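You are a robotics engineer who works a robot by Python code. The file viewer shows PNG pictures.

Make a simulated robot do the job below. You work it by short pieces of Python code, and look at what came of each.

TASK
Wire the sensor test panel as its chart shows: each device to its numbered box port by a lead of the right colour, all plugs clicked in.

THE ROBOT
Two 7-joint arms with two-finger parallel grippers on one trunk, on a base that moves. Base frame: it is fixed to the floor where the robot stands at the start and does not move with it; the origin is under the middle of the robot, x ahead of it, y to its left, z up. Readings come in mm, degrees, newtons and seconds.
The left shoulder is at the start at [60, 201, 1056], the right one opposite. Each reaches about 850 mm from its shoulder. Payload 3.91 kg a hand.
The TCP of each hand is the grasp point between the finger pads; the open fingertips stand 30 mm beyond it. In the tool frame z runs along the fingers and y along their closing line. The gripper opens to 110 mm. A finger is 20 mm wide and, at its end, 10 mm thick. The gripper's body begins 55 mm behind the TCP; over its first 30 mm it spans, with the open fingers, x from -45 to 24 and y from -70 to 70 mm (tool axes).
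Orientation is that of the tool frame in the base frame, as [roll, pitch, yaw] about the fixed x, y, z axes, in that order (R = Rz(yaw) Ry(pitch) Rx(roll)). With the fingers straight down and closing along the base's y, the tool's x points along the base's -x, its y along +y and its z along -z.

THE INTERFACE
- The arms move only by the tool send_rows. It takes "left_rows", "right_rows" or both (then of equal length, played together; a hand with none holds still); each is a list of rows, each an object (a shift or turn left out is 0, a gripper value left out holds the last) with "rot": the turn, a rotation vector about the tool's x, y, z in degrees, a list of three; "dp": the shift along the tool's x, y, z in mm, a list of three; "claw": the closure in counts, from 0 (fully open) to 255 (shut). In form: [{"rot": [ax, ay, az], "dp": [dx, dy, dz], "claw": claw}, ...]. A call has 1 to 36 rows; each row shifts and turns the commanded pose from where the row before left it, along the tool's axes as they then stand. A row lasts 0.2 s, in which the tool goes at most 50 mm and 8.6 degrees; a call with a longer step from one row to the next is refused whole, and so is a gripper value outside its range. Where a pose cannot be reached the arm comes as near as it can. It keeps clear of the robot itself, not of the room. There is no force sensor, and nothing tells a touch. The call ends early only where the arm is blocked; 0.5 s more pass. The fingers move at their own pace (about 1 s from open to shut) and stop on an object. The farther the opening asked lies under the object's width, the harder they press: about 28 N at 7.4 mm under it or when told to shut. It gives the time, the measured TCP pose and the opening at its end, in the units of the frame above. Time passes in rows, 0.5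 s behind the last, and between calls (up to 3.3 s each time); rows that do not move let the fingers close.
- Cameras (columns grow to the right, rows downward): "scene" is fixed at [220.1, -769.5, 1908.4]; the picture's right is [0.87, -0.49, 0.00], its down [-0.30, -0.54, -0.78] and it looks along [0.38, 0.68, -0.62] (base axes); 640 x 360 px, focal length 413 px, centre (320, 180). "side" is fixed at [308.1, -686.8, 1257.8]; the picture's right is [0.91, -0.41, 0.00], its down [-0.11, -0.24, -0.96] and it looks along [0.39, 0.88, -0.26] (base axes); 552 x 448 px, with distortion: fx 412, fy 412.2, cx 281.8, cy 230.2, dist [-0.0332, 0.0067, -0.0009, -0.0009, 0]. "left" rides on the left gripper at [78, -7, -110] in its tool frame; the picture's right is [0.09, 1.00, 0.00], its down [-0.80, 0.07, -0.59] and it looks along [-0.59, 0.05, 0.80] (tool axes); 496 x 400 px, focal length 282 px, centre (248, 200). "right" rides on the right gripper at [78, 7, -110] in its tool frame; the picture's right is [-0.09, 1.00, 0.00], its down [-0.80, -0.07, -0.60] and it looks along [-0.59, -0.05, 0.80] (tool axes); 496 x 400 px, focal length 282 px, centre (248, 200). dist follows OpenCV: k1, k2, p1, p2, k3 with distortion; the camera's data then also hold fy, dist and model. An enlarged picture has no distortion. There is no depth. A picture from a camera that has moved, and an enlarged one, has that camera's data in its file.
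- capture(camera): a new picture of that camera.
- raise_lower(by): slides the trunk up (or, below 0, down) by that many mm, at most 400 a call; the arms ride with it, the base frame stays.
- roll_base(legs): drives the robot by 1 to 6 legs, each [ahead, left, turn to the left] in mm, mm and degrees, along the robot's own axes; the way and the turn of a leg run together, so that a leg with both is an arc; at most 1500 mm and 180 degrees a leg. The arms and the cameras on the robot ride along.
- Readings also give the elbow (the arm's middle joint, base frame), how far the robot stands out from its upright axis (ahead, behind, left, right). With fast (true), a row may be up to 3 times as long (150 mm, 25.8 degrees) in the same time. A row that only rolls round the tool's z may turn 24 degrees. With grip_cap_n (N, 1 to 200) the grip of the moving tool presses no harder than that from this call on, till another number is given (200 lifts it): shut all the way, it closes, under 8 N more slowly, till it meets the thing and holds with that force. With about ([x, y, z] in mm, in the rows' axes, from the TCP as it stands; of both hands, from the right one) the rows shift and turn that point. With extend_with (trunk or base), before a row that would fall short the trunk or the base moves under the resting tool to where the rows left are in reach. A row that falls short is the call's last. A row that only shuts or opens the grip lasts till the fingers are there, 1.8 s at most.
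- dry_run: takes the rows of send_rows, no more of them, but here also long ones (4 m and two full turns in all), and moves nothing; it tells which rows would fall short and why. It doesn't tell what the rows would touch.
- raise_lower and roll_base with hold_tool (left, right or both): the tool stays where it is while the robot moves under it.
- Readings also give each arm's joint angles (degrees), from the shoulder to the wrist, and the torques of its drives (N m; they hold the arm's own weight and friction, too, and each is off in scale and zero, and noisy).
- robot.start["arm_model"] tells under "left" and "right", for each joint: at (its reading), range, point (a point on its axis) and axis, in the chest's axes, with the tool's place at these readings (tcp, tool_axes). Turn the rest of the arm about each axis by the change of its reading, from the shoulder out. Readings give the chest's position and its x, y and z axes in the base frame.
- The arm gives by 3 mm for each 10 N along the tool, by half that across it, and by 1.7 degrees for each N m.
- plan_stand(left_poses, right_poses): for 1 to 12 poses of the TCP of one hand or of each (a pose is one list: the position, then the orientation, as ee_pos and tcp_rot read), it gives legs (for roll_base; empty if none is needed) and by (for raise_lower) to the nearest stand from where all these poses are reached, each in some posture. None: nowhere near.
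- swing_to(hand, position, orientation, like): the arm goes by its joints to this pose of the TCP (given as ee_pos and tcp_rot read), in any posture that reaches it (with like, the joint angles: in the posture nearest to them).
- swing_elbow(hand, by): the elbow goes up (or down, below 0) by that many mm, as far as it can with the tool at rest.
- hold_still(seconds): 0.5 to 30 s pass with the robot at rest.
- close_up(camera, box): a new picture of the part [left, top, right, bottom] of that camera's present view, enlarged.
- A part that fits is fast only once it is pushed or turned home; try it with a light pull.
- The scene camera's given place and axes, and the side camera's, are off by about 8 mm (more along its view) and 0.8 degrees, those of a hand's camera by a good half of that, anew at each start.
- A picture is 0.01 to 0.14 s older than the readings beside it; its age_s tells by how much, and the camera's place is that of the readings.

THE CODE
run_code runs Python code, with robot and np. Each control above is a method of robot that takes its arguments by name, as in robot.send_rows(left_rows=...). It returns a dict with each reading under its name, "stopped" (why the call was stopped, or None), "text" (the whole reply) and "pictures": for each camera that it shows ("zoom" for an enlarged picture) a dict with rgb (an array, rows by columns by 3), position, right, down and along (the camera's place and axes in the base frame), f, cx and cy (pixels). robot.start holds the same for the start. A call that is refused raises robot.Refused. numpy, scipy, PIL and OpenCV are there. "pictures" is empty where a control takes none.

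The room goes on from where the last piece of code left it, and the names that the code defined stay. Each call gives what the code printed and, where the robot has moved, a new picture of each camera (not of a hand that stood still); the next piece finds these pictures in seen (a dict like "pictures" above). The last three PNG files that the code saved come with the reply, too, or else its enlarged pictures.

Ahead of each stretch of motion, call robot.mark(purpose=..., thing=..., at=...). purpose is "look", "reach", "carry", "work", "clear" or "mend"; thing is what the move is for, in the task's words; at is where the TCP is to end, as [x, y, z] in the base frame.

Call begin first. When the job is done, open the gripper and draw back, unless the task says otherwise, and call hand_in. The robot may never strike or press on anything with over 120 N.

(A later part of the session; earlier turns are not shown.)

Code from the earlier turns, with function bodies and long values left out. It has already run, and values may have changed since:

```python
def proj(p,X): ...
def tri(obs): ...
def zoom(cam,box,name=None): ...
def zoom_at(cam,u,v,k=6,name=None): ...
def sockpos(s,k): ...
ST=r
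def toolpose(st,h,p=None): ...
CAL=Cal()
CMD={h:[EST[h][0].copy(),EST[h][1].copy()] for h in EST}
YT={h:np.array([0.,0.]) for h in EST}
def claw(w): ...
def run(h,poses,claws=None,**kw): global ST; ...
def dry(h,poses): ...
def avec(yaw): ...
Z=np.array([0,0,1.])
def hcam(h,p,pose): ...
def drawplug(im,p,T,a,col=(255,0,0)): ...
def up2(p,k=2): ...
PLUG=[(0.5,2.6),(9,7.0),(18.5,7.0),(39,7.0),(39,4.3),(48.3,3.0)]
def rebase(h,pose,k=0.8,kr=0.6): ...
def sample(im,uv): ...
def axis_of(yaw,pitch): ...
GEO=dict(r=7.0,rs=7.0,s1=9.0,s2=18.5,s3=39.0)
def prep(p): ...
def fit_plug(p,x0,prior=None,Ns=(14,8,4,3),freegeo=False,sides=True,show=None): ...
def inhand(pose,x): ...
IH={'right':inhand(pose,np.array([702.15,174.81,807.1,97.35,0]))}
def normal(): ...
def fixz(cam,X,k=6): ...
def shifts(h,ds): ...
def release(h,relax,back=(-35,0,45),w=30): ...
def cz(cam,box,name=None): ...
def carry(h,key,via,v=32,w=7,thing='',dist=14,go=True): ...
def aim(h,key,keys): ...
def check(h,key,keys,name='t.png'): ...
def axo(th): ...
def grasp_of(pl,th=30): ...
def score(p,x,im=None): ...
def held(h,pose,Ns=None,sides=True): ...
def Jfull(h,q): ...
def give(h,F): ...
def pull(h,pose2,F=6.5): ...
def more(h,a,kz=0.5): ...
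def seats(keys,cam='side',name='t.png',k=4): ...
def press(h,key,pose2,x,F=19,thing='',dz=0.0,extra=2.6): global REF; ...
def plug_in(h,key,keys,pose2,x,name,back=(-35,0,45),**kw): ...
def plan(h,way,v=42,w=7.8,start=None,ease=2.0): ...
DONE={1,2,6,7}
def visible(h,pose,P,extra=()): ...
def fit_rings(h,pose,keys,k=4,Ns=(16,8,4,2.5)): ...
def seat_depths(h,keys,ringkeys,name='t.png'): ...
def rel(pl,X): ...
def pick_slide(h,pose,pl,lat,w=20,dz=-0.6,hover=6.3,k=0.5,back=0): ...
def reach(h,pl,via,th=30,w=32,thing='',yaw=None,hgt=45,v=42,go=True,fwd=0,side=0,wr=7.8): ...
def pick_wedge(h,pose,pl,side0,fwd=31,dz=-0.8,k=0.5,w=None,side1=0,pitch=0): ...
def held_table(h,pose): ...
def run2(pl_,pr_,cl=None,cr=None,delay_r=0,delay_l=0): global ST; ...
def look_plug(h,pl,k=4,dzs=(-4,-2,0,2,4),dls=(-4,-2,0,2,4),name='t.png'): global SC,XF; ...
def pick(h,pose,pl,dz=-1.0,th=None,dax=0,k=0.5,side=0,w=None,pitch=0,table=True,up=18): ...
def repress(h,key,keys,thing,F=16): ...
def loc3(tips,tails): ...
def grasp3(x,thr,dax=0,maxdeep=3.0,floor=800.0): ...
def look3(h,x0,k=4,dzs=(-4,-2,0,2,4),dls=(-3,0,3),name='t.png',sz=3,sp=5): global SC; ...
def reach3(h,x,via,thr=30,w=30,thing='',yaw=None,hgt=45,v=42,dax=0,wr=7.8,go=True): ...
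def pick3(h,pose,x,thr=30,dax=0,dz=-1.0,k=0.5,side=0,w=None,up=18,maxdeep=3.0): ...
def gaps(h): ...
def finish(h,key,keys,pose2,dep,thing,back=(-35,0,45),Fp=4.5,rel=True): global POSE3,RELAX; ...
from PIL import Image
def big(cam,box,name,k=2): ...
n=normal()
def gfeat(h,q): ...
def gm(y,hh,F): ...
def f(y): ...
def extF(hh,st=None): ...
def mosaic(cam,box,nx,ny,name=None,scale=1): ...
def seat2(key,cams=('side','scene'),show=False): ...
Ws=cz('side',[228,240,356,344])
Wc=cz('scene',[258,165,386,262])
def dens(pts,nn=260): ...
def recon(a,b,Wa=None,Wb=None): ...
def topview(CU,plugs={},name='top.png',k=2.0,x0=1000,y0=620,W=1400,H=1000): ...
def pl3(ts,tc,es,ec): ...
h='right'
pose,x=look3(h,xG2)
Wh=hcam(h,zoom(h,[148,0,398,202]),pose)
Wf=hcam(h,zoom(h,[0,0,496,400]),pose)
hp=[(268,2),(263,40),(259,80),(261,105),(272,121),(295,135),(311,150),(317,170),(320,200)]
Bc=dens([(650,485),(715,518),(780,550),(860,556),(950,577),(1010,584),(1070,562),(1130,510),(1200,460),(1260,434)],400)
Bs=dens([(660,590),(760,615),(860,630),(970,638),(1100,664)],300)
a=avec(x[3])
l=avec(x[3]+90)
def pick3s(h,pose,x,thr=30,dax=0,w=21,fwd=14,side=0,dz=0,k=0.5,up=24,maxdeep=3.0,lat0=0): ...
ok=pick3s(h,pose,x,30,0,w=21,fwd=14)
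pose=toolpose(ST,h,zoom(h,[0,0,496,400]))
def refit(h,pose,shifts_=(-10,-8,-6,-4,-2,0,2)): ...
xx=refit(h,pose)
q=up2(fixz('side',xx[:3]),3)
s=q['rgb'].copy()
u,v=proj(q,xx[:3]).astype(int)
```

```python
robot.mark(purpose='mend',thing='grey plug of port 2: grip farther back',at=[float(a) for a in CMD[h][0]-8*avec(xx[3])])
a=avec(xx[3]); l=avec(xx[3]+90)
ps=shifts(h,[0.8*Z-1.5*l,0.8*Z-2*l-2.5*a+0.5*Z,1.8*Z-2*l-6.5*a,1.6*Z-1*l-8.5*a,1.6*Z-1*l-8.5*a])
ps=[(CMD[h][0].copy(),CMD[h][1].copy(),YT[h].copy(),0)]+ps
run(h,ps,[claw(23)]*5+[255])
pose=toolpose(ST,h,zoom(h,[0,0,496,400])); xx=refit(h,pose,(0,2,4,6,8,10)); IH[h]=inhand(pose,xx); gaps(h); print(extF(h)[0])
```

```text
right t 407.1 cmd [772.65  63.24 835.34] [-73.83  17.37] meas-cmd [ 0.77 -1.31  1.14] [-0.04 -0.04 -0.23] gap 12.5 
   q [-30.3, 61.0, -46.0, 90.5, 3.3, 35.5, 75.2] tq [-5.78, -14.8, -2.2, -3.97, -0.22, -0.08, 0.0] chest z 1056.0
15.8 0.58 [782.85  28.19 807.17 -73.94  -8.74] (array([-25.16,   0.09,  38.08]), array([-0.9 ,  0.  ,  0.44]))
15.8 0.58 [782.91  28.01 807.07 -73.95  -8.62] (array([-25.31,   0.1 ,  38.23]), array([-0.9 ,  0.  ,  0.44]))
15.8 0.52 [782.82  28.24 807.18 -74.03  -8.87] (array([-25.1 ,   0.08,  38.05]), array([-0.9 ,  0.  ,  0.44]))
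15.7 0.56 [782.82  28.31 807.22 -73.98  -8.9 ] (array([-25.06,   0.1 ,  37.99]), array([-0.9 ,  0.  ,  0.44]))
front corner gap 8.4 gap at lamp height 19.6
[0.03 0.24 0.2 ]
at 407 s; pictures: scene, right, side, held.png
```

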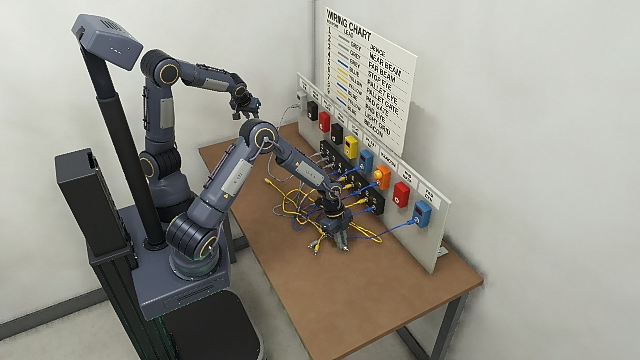

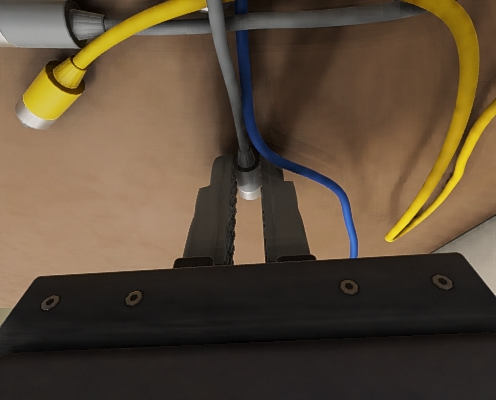

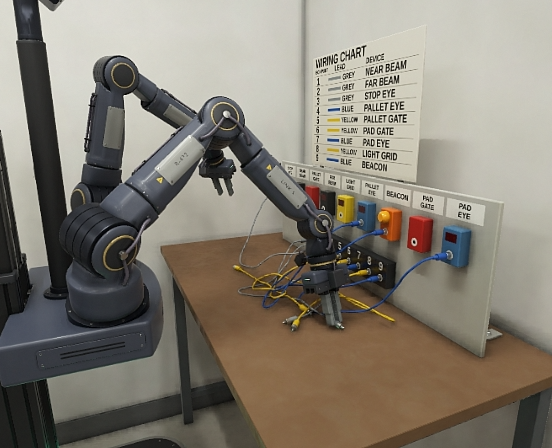

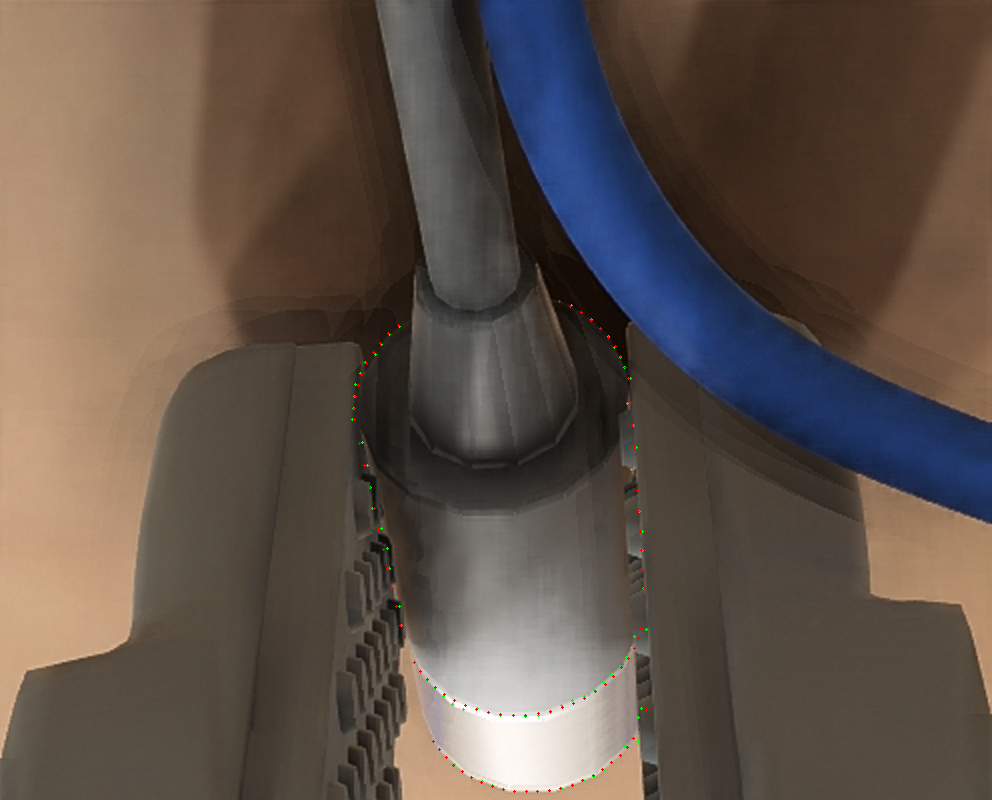

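```python
ps=plan(h,[(np.array([755,62,880.]),-72,19),(np.array([745,100,975.]),-60,22),(np.array([765,260,1035.]),-28,25)],v=28,w=7,ease=2); print(len(ps),dry(h,ps))
robot.mark(purpose='carry',thing='grey lead of port 2 to FAR BEAM',at=[895.,414.,1021.])
run(h,ps); print(extF(h)[0])
Ws=cz('side',[228,200,376,344]); Wc=cz('scene',[258,150,386,262])
def sv2(W,nm): im=W['rgb']; Image.fromarray(im).resize((im.shape[1]*2,im.shape[0]*2),Image.LANCZOS).save(nm)
sv2(Ws,'z1.png'); sv2(Wc,'z2.png')
```

```text
14 every row is in reach
right t 410.4 cmd [ 765.  260. 1035.] [-28.  25.] meas-cmd [ 2.44 -1.85  2.52] [ 0.06 -0.05 -0.35] gap 12.5 
   q [-59.7, 44.5, -44.1, 88.1, -11.4, 49.9, 58.3] tq [-4.51, -11.99, -1.43, -6.31, -0.26, -0.18, 0.06] chest z 1056.0
[-0.96  0.57  1.23]
at 410 s; pictures: scene, right, side, z1.png, z2.png
```

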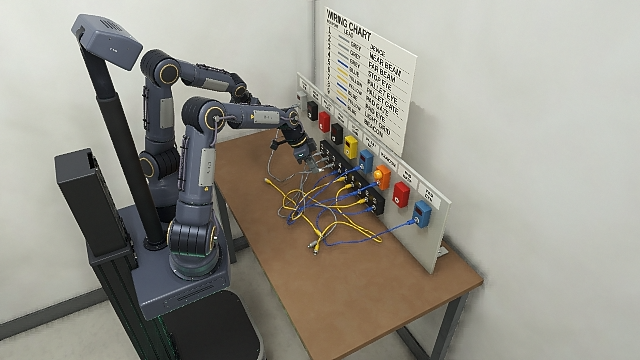

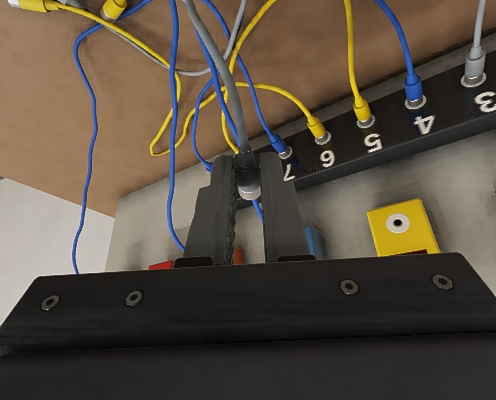

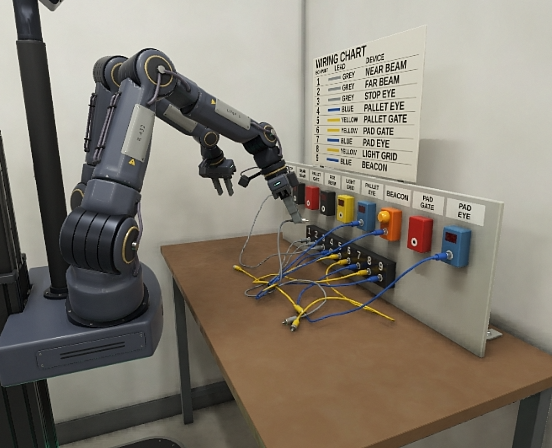

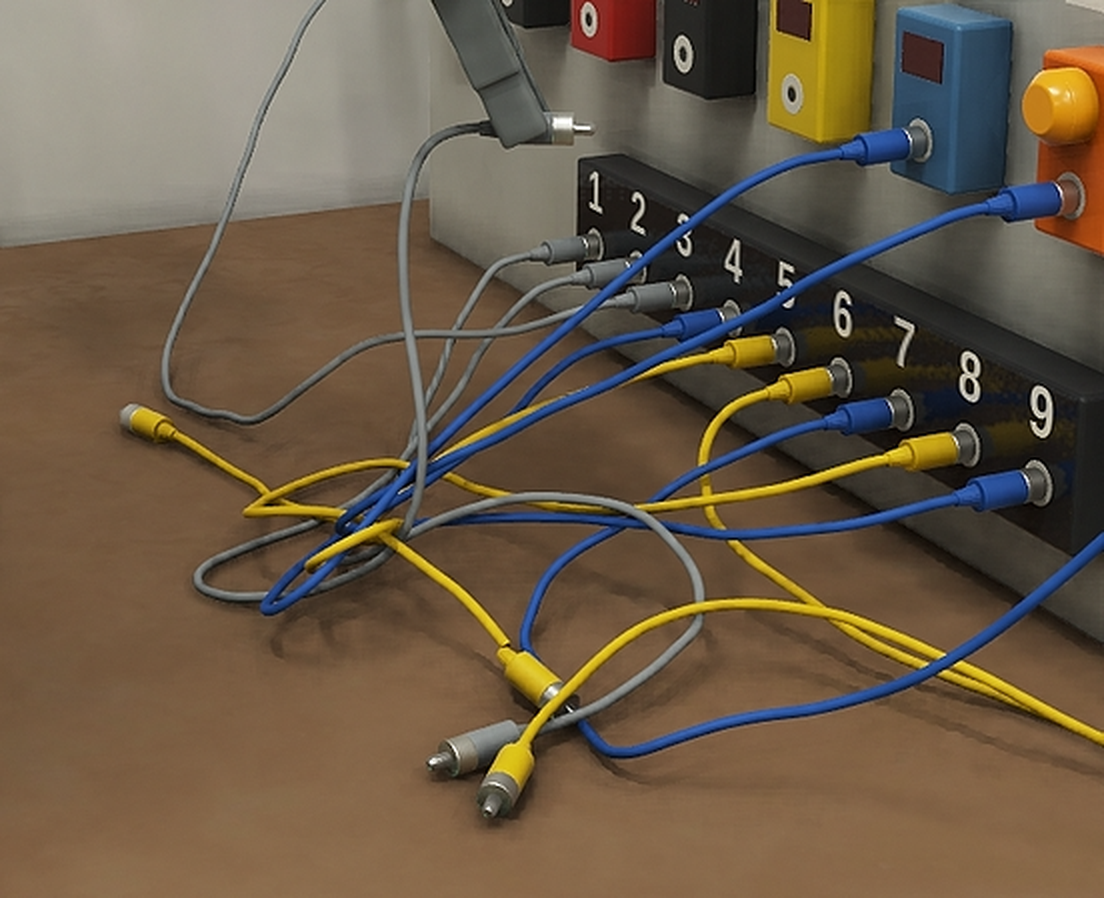

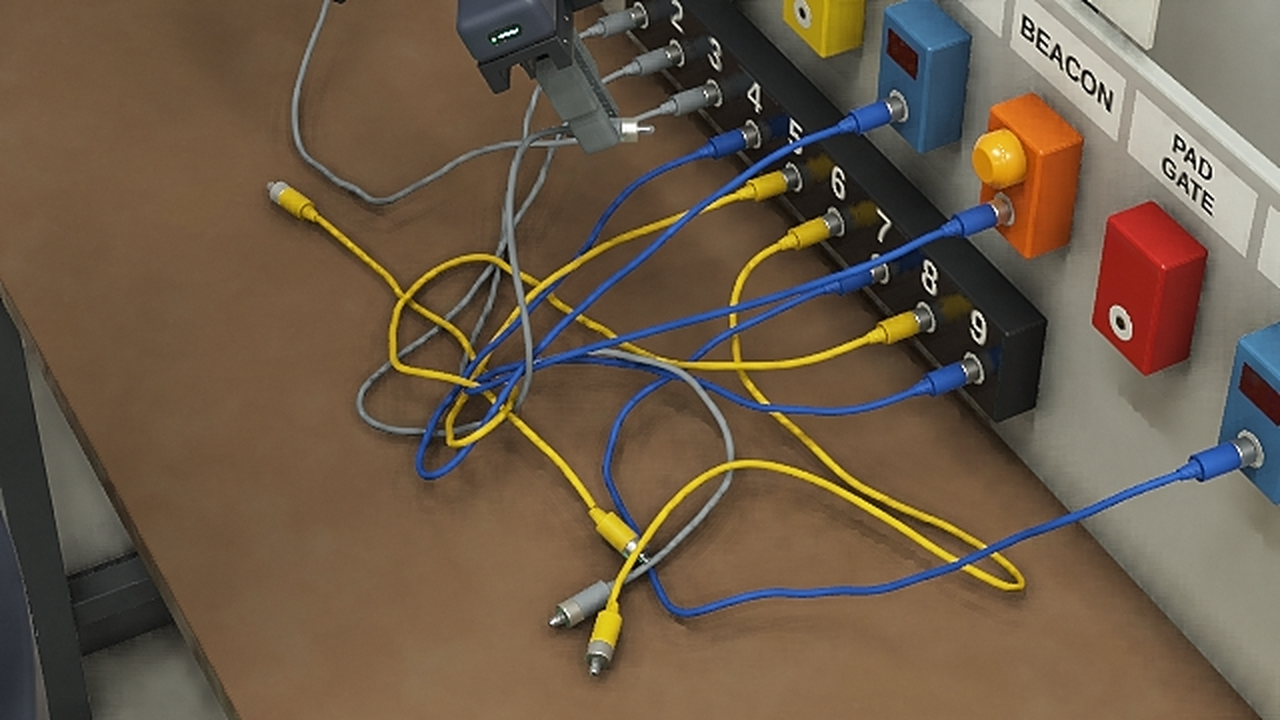

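```python
ps=carry(h,'D',[((815,380,1045),-9,26)],v=26,w=7,thing='grey lead of port 2 to FAR BEAM'); print(extF(h)[0])
pose2,x=aim(h,'D',['C','D','E'])
Ws=cz('side',[228,200,376,344]); Wc=cz('scene',[258,150,386,262]); sv2(Ws,'z1.png'); sv2(Wc,'z2.png')
```

```text
12 every row is in reach
right t 413.6 cmd [ 891.5   414.75 1023.45] [-0.72 26.11] meas-cmd [ 3.73 -0.28  2.35] [ 0.18 -0.11 -0.04] gap 12.5 
   q [-42.7, 69.1, -27.1, 39.7, -6.2, 61.6, 33.8] tq [-6.63, -19.85, -0.77, -6.67, -0.33, -0.53, 0.07] chest z 1055.1
[0.38 0.27 0.34]
rings: d [ 0.01  0.02 -0.02 -1.42 -0.71 -0.17] med res px 0.25 n {'C': 36, 'D': 9, 'E': 36}
tip depth -13.98 lat [-0.01 -0.9   2.32] yaw,pitch [-1.02 -1.93] rms 0.53 
  inhand [-23.61  -0.02  36.66] was [-25.18   0.09  38.1 ] pose-cmd [ 2.05 -0.83  1.42]
at 414 s; pictures: scene, right, side, t.png, z1.png, z2.png
```

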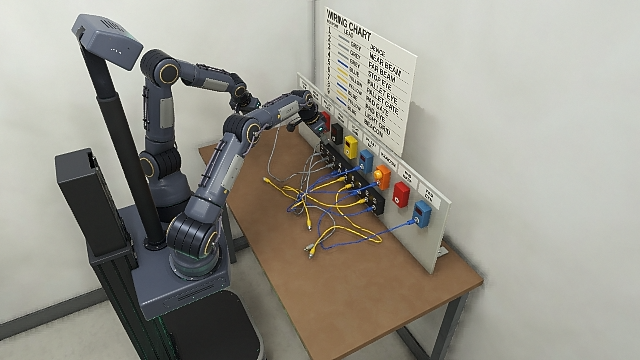

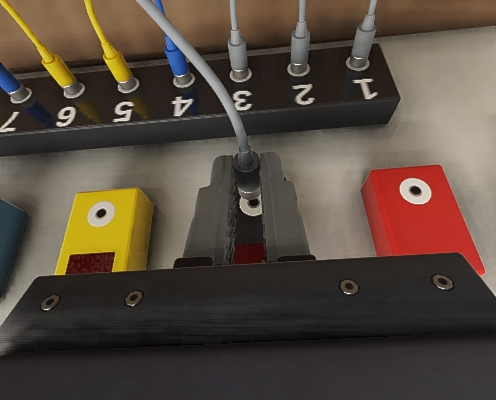

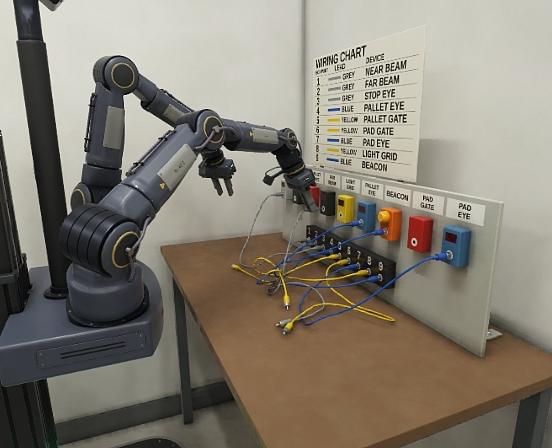

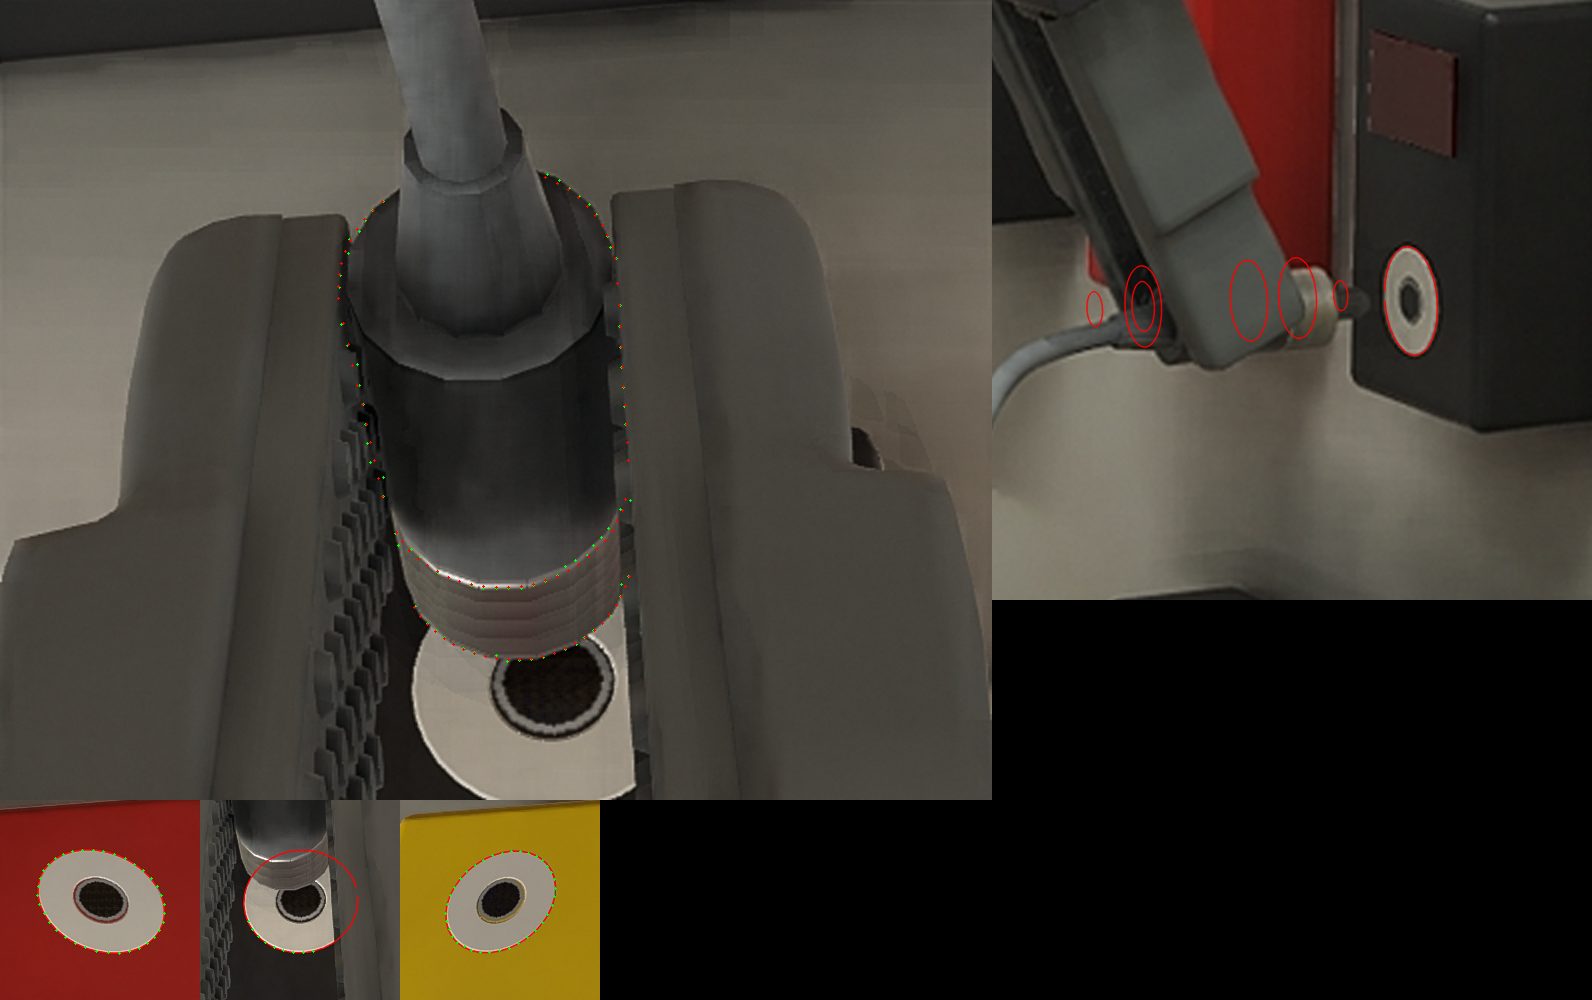

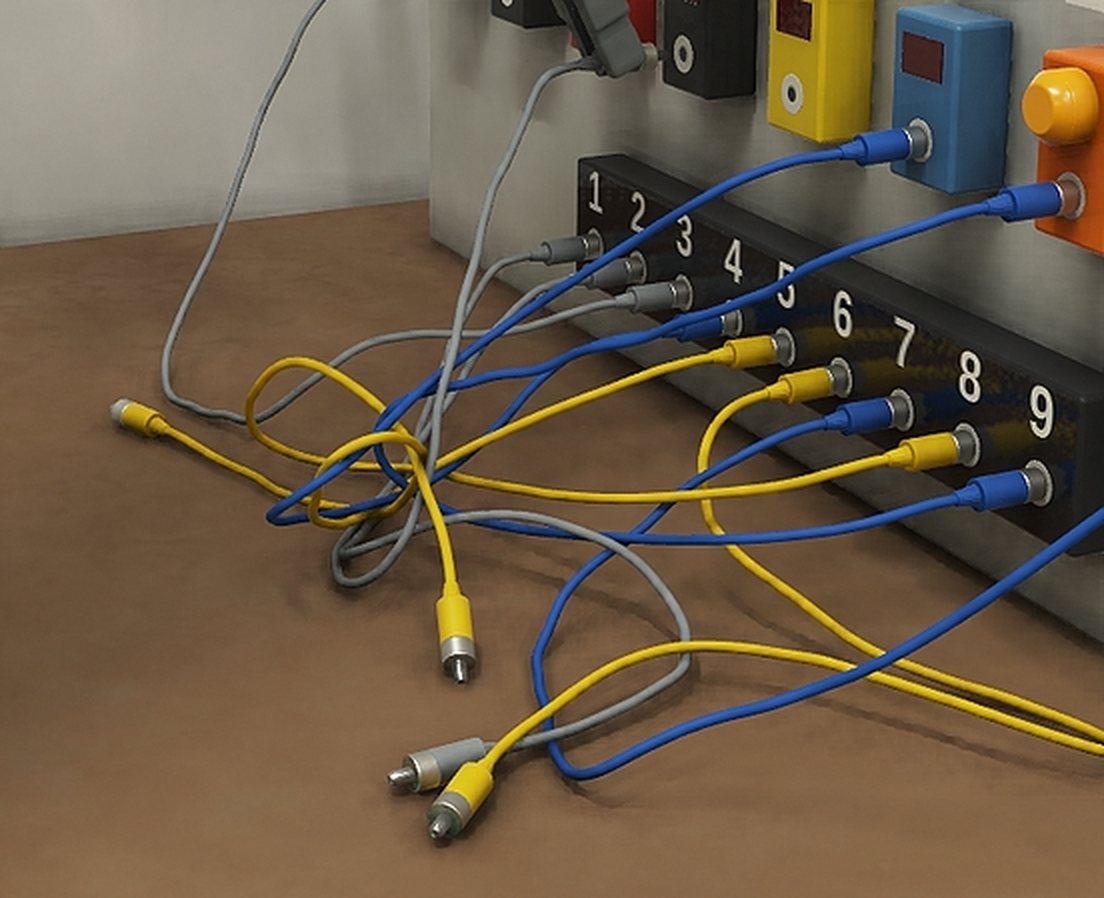

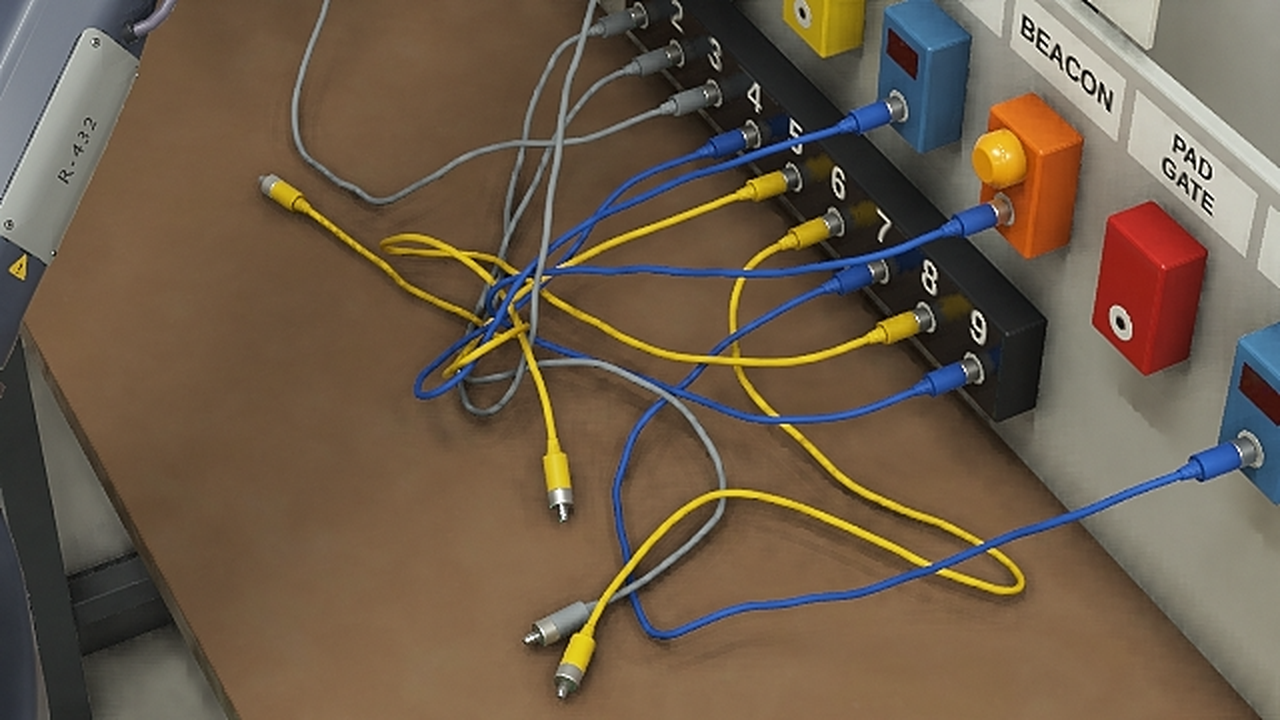

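```python
def joint(h,pose2,x,name='t.png'):
    full=hcam(h,zoom(h,[0,0,496,400]),pose2); A=axis_of(x[3],x[4]); p=hcam(h,zoom_at(h,*proj(full,x[:3]-27*A),5),pose2); pim=prep(p)
    q=fixz('side',x[:3]-15*A); qim=prep(q); cam=np.array(p['position']); u=x[:3]-20*A-cam; u/=np.linalg.norm(u); res=[]
    for s in np.arange(-6,6.1,0.75):
        T=x[:3]+s*u
        xx,rms=fit_plug(p,np.r_[T,x[3:]],prior=lambda y:[(y[:3]-T)@u/0.02],Ns=(6,3)); a=axis_of(xx[3],xx[4])
        # silhouette of pin and collar in the side picture
        v=xx[:3]-np.array(q['position']); v/=np.linalg.norm(v); e=np.cross(a,v); e/=np.linalg.norm(e); sc=0
        for sg in (1,-1):
            for s0,s1,r in ((2.5,6.0,GEO.get('rp',3.0)),(9.3,12.0,7.0)):
                ss=np.linspace(s0,s1,8)[:,None]; Pi=xx[:3]-ss*a+sg*e*(r-0.45); Po=xx[:3]-ss*a+sg*e*(r+0.45)
                sc+=np.linalg.norm(sample(qim,proj(q,Pi))-sample(qim,proj(q,Po)),axis=-1).mean()
        res.append((sc,s,xx,score(p,xx,pim)))
    for r in res: print(round(r[1],2),round(r[0],1),round(r[3],1),r[2][:3]-x[:3],r[2][3:])
    xx=max(res,key=lambda r:r[0])[2]
    qq=up2(q,4); s=qq['rgb'].copy(); drawplug(s,qq,xx[:3],axis_of(xx[3],xx[4])); uu,vv=proj(qq,xx[:3]-10*A).astype(int); Image.fromarray(s[vv-250:vv+250,uu-400:uu+400]).save(name)
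    return xx
print(GEO,PLUG); x1=joint(h,pose2,x); S=sockpos(CAL.SP,'D'); d=x1[:3]-S; print(d@n,d-(d@n)*n,x1[3:],inhand(pose2,x1))
```

```text
{'r': 6.96, 'rs': 6.86, 's1': 8.8, 's2': 18.5, 's3': 38.8} [(0.5, 2.6), (9, 7.0), (18.5, 7.0), (39, 7.0), (39, 4.3), (48.3, 3.0)]
-6.0 63.2 14.9 [-5.58  0.5   2.33] [-0.2  -3.94]
-5.25 96.8 15.0 [-4.88  0.44  2.04] [-0.28 -3.65]
-4.5 100.5 15.2 [-4.17  0.4   1.76] [-0.36 -3.39]
-3.75 64.1 15.8 [-3.49  0.34  1.44] [-0.52 -3.24]
-3.0 49.5 16.0 [-2.78  0.25  1.18] [-0.67 -2.86]
-2.25 72.8 17.0 [-2.13  0.08  0.81] [-1.18 -2.98]
-1.5 73.2 17.5 [-1.41  0.05  0.56] [-1.09 -2.55]
-0.75 58.6 17.8 [-0.71  0.03  0.28] [-1.04 -2.26]
0.0 56.6 17.9 [0.   0.02 0.01] [-0.98 -1.91]
0.75 52.3 17.8 [ 0.72 -0.03 -0.26] [-1.03 -1.48]
1.5 38.9 17.7 [ 1.44 -0.1  -0.51] [-1.13 -0.96]
2.25 39.3 17.6 [ 2.16 -0.16 -0.77] [-1.15 -0.44]
3.0 88.1 17.7 [ 2.87 -0.2  -1.03] [-1.19  0.08]
3.75 172.7 17.8 [ 3.6  -0.21 -1.27] [-1.14  0.68]
4.5 196.6 17.8 [ 4.33 -0.26 -1.52] [-1.16  1.2 ]
5.25 151.0 15.8 [ 4.87 -0.2  -2.09] [-0.27 -0.27]
6.0 75.7 16.0 [ 5.6  -0.15 -2.33] [-0.07  0.34]
-9.647581065357773 [-0.01 -1.11  0.81] [-1.16  1.2 ] (array([-26.83,  -0.23,  39.93]), array([-0.91, -0.01,  0.42]))
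at 414 s; pictures: t.png
```

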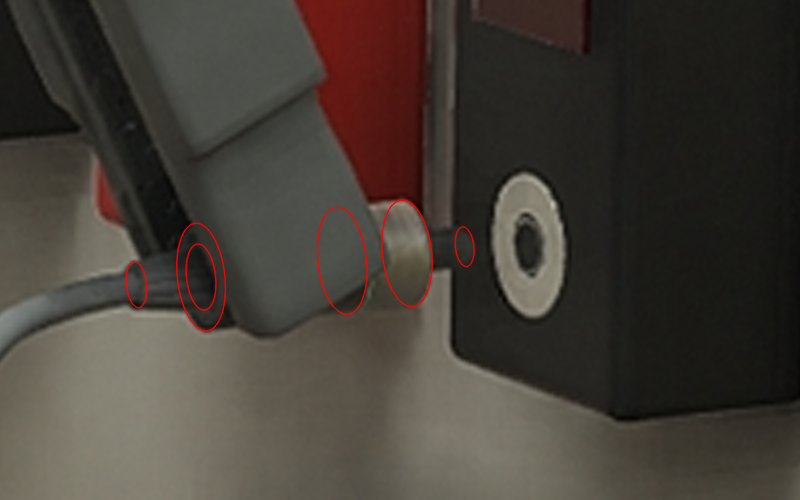

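```python
def pull(h,pose2,F=6.5):
    n=normal(); tipv=np.array([-15,0,30.]); e=(pose2[0]+pose2[1]@tipv)-(CMD[h][0]+CMD[h][1]@tipv)
    gv=give(h,F*n); gv=gv+0.9*n; d=e-gv
    run(h,shifts(h,[d*0.4,d*0.78,d])); print('pull force',extF(h)[0]); return gv
ok,pose2,dep=plug_in(h,'D',['C','D','E'],pose2,x1,'grey plug in FAR BEAM',extra=2.0); print(ok,dep)
if ok: DONE.add('D')
```

```text
give [ 7.13 -0.52  4.01]
right t 415.7 cmd [ 921.04  414.28 1028.27] [-0.72 26.11] meas-cmd [-6.64  0.6  -2.51] [-0.23  1.39 -0.28] gap 12.5 
   q [-38.2, 75.5, -25.9, 25.0, -5.3, 70.1, 31.7] tq [-3.64, -24.34, -2.69, -11.25, -1.69, -3.99, 0.0] chest z 1055.6
rings: d [ 0.04  0.01 -0.03 -1.54  0.44 -0.12] med res px 0.24 n {'C': 36, 'D': 6, 'E': 36}
depth if centred 8.26 | raw 7.13 lat [0.   0.22 0.65] yaw,pitch [-1.4  -1.95] rms 0.53 
  inhand [-25.2   -0.17  38.45] was [-26.83  -0.23  39.93] pose-cmd [-7.96  0.89 -3.37] force (array([15.71,  2.16,  4.09]), 18.0)
NOT HOME 8.258023635920765
False 8.258023635920765
at 416 s; pictures: scene, right, side, t1.png
```

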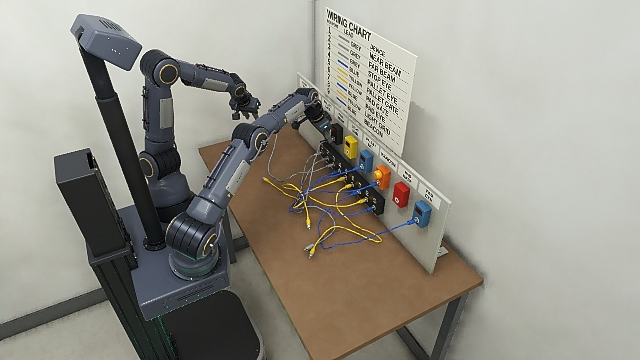

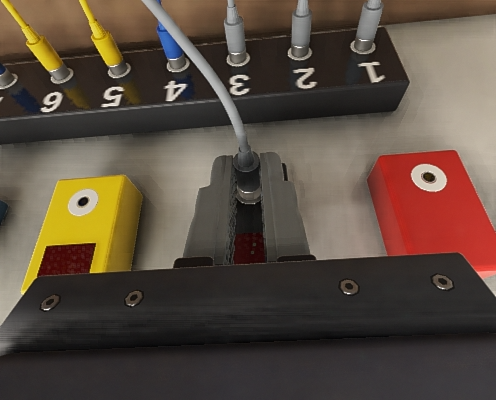

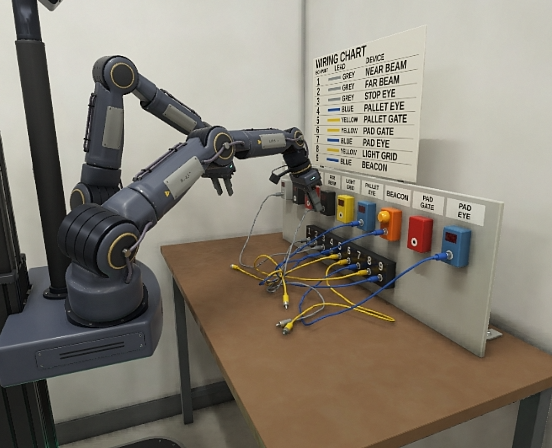

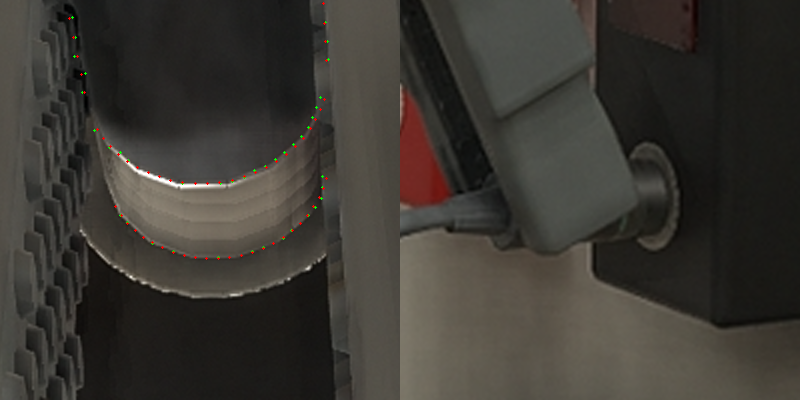

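```python
d=2.0*n+1.0*Z; print(dry(h,shifts(h,[d*0.5,d]))); more(h,2.0); print(extF(h)[0])
p2,x,dep=check(h,'D',['C','D','E'],'t1.png')
```

```text
every row is in reach
right t 416.2 cmd [ 923.04  414.26 1029.27] [-0.72 26.11] meas-cmd [-8.27  0.6  -3.1 ] [-0.16  1.86 -0.24] gap 12.5 
   q [-37.7, 76.2, -25.7, 23.2, -5.1, 71.4, 31.4] tq [-2.67, -26.77, -3.49, -12.66, -2.35, -5.27, -0.02] chest z 1055.6
[22.69  2.59  5.38]
rings: d [-0.03  0.    0.   -1.08  0.69 -0.44] med res px 0.25 n {'C': 36, 'D': 6, 'E': 36}
depth if centred 8.23 | raw 7.01 lat [0.   0.23 0.71] yaw,pitch [-1.22 -2.54] rms 0.48 
  inhand [-25.06  -0.1   38.36] was [-26.83  -0.23  39.93] pose-cmd [-9.73  0.84 -4.09] force (array([21.55,  2.33,  6.06]), 24.9)
at 416 s; pictures: scene, side, t1.png
```

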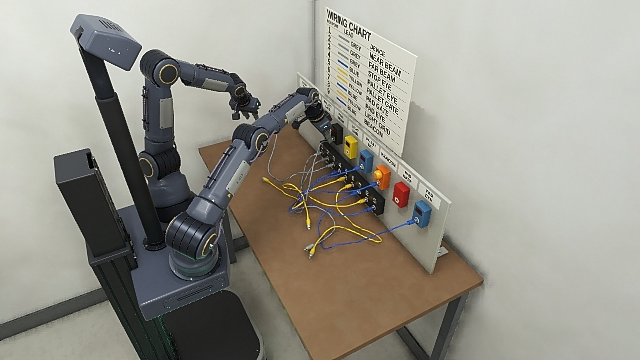

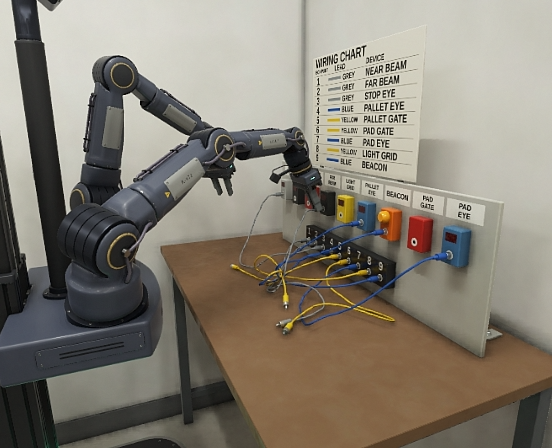

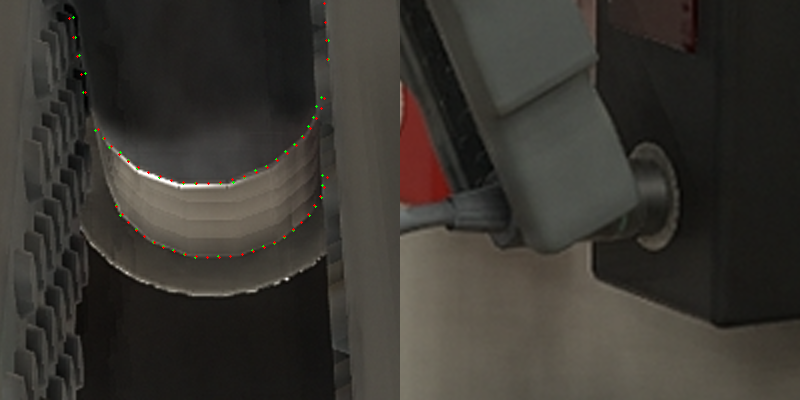

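```python
relax=pull(h,p2,4.5); p3,x,dep2=check(h,'D',['C','D','E'],'t2.png')
```

```text
right t 417.0 cmd [ 909.94  415.16 1023.37] [-0.72 26.11] meas-cmd [ 3.83 -0.47  0.39] [ 0.14 -0.6  -0.36] gap 12.5 
   q [-40.2, 72.7, -26.7, 32.1, -6.1, 64.5, 33.0] tq [-8.73, -19.01, 0.4, -5.7, 0.45, 0.41, 0.04] chest z 1055.4
pull force [-5.23  1.23 -0.48]
rings: d [-0.04  0.02  0.03 -0.87  0.36  0.38] med res px 0.26 n {'C': 36, 'D': 6, 'E': 36}
depth if centred 8.1 | raw 7.1 lat [0.   0.19 0.53] yaw,pitch [-1.38  0.29] rms 0.46 
  inhand [-25.38  -0.1   38.5 ] was [-26.83  -0.23  39.93] pose-cmd [ 2.1  -0.19  0.26] force (array([-5.95,  0.96, -0.21]), -6.1)
at 417 s; pictures: scene, side, t2.png
```

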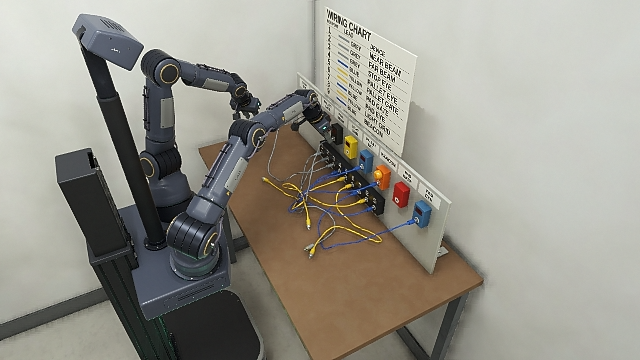

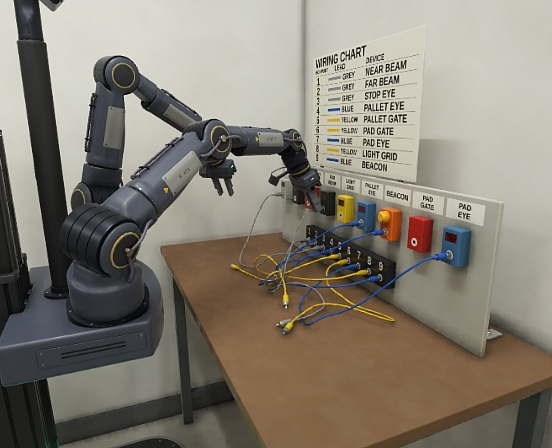

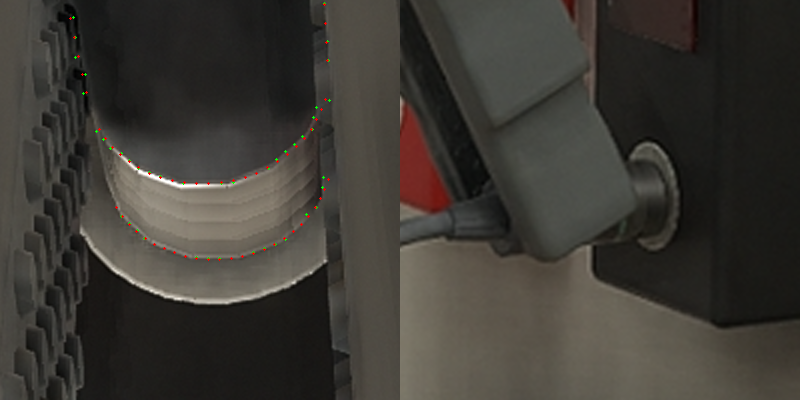

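```python
back=(-35,0,45)
robot.mark(purpose='clear',thing='grey plug in FAR BEAM',at=[float(a) for a in CMD[h][0]+np.array(back)])
release(h,relax*0.7,back=back); seat_depths(h,['D'],['C','D','E'],'t3.png'); DONE.add('D')
Ws=cz('side',[228,240,356,344]); Wc=cz('scene',[258,165,386,262]); sv2(Ws,'z1.png'); sv2(Wc,'z2.png')
```

```text
right t 419.0 cmd [ 876.82  415.   1069.02] [-0.72 26.11] meas-cmd [ 1.06  0.66 -0.63] [-0.07  0.08 -0.25] gap 30.5 
   q [-45.0, 65.4, -27.2, 39.6, -6.9, 66.3, 34.1] tq [-5.75, -18.12, -0.85, -6.89, -0.29, -0.37, 0.0] chest z 1056.4
rings: d [-0.04 -0.    0.05 -0.86 -0.06 -0.19] med res px 0.24 n {'C': 36, 'D': 26, 'E': 36}
socket D depth 8.75 yaw,pitch [0.4  2.05] rms 0.32
at 419 s; pictures: scene, right, side, t3.png, z1.png, z2.png
```

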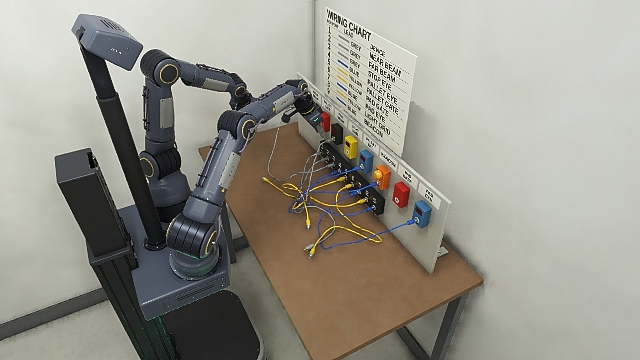

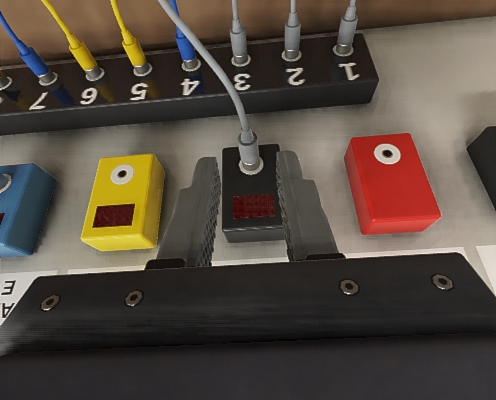

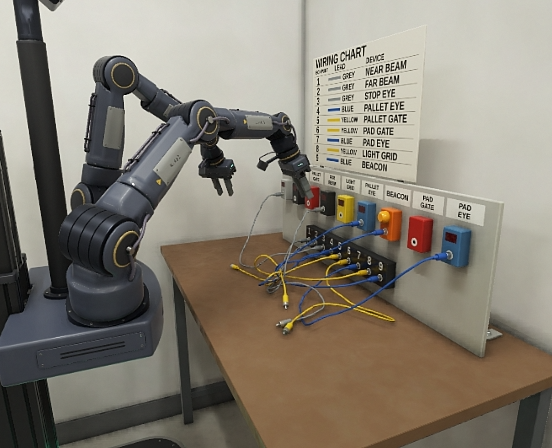

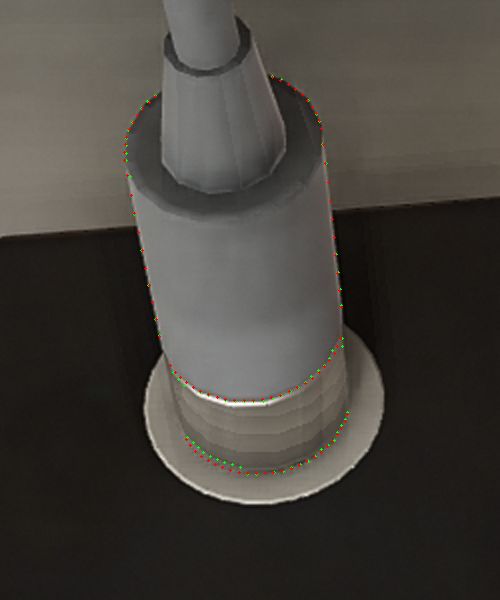

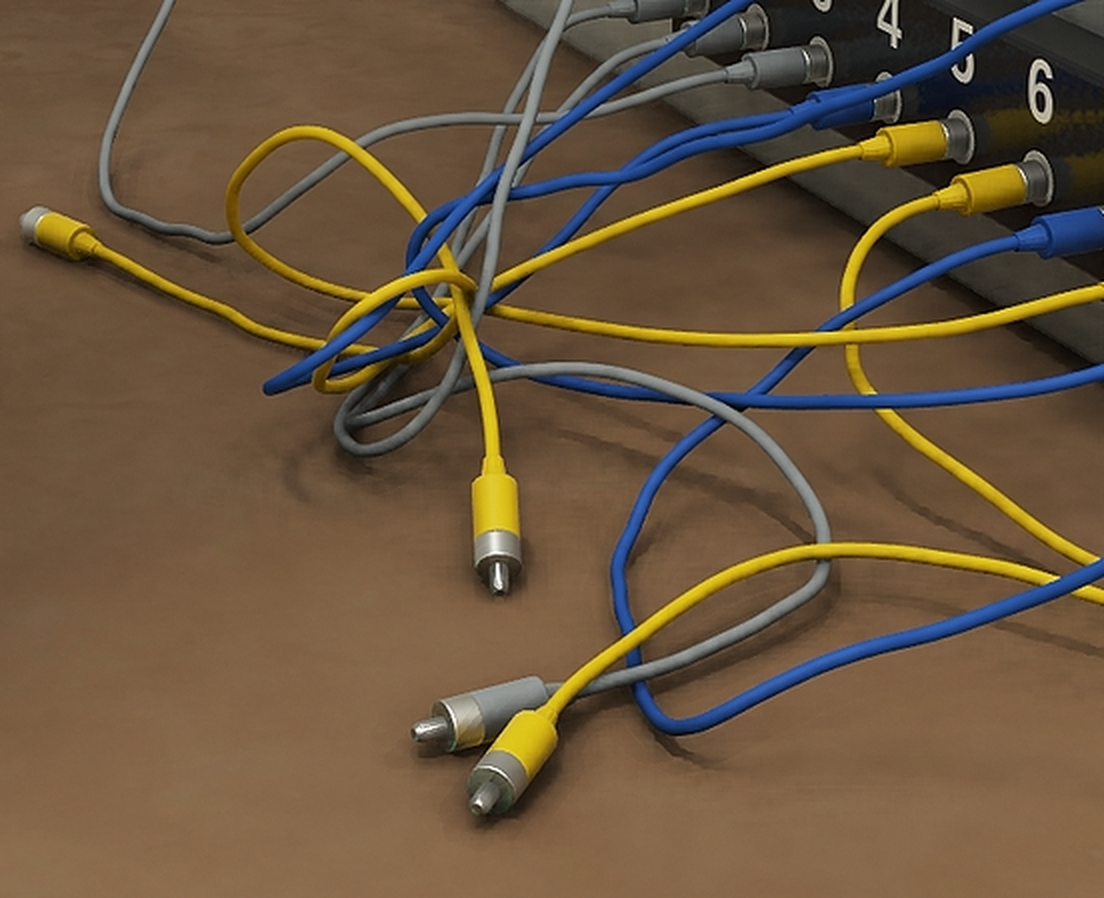

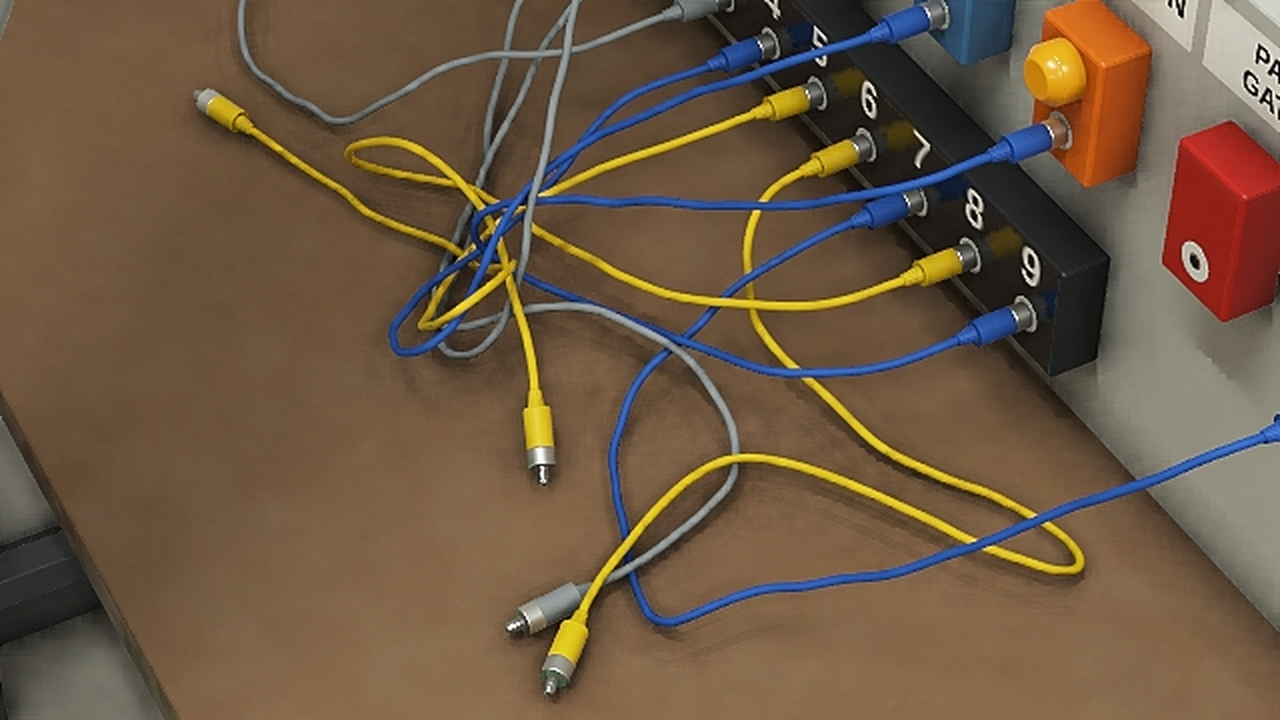

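```python
xY8=pl3((500,589),(543,480),(493,459),(535,393))
for nm,a_,b_ in (('clump exit',(462,310),(510,275)),('B9dev',(640,175),(650,203)),('G2 rise',(490,280),(527,235))):
    print(nm,tri([(Ws,a_[0]/2,a_[1]/2),(Wc,b_[0]/2,b_[1]/2)]))
print(grasp3(xY8,30))
rebase(h,toolpose(ST,h),0.3,0.5)
ps=reach3(h,xY8,[((790,300,1075),-45,18),((725,215,1000),-95,3)],thr=30,w=30,thing='yellow lead of port 8, free plug',go=False)
```

```text
loc3 [ 710.67  186.38  800.25 -111.51  -37.23] len 44.0 miss [0.3 0.3 0.1 0.1]
clump exit (array([741.19, 280.77, 853.17]), [0.2550722382500671, 0.25507223824983083])
B9dev (array([797.42, 249.98, 900.74]), [7.757536824397705, 7.757536824397574])
G2 rise (array([763.47, 306.26, 851.46]), [1.0025080642319675, 1.002508064231687])
(array([717.39, 203.44, 840.17]), array([[ 0.36,  0.93,  0.05],
       [ 0.92, -0.37,  0.12],
       [ 0.13,  0.  , -0.99]]), array([-23.23,   0.  ,  37.29]), np.float64(3.0))
18 every row is in reach deep 3.0
at 419 s; pictures: scene, side
```

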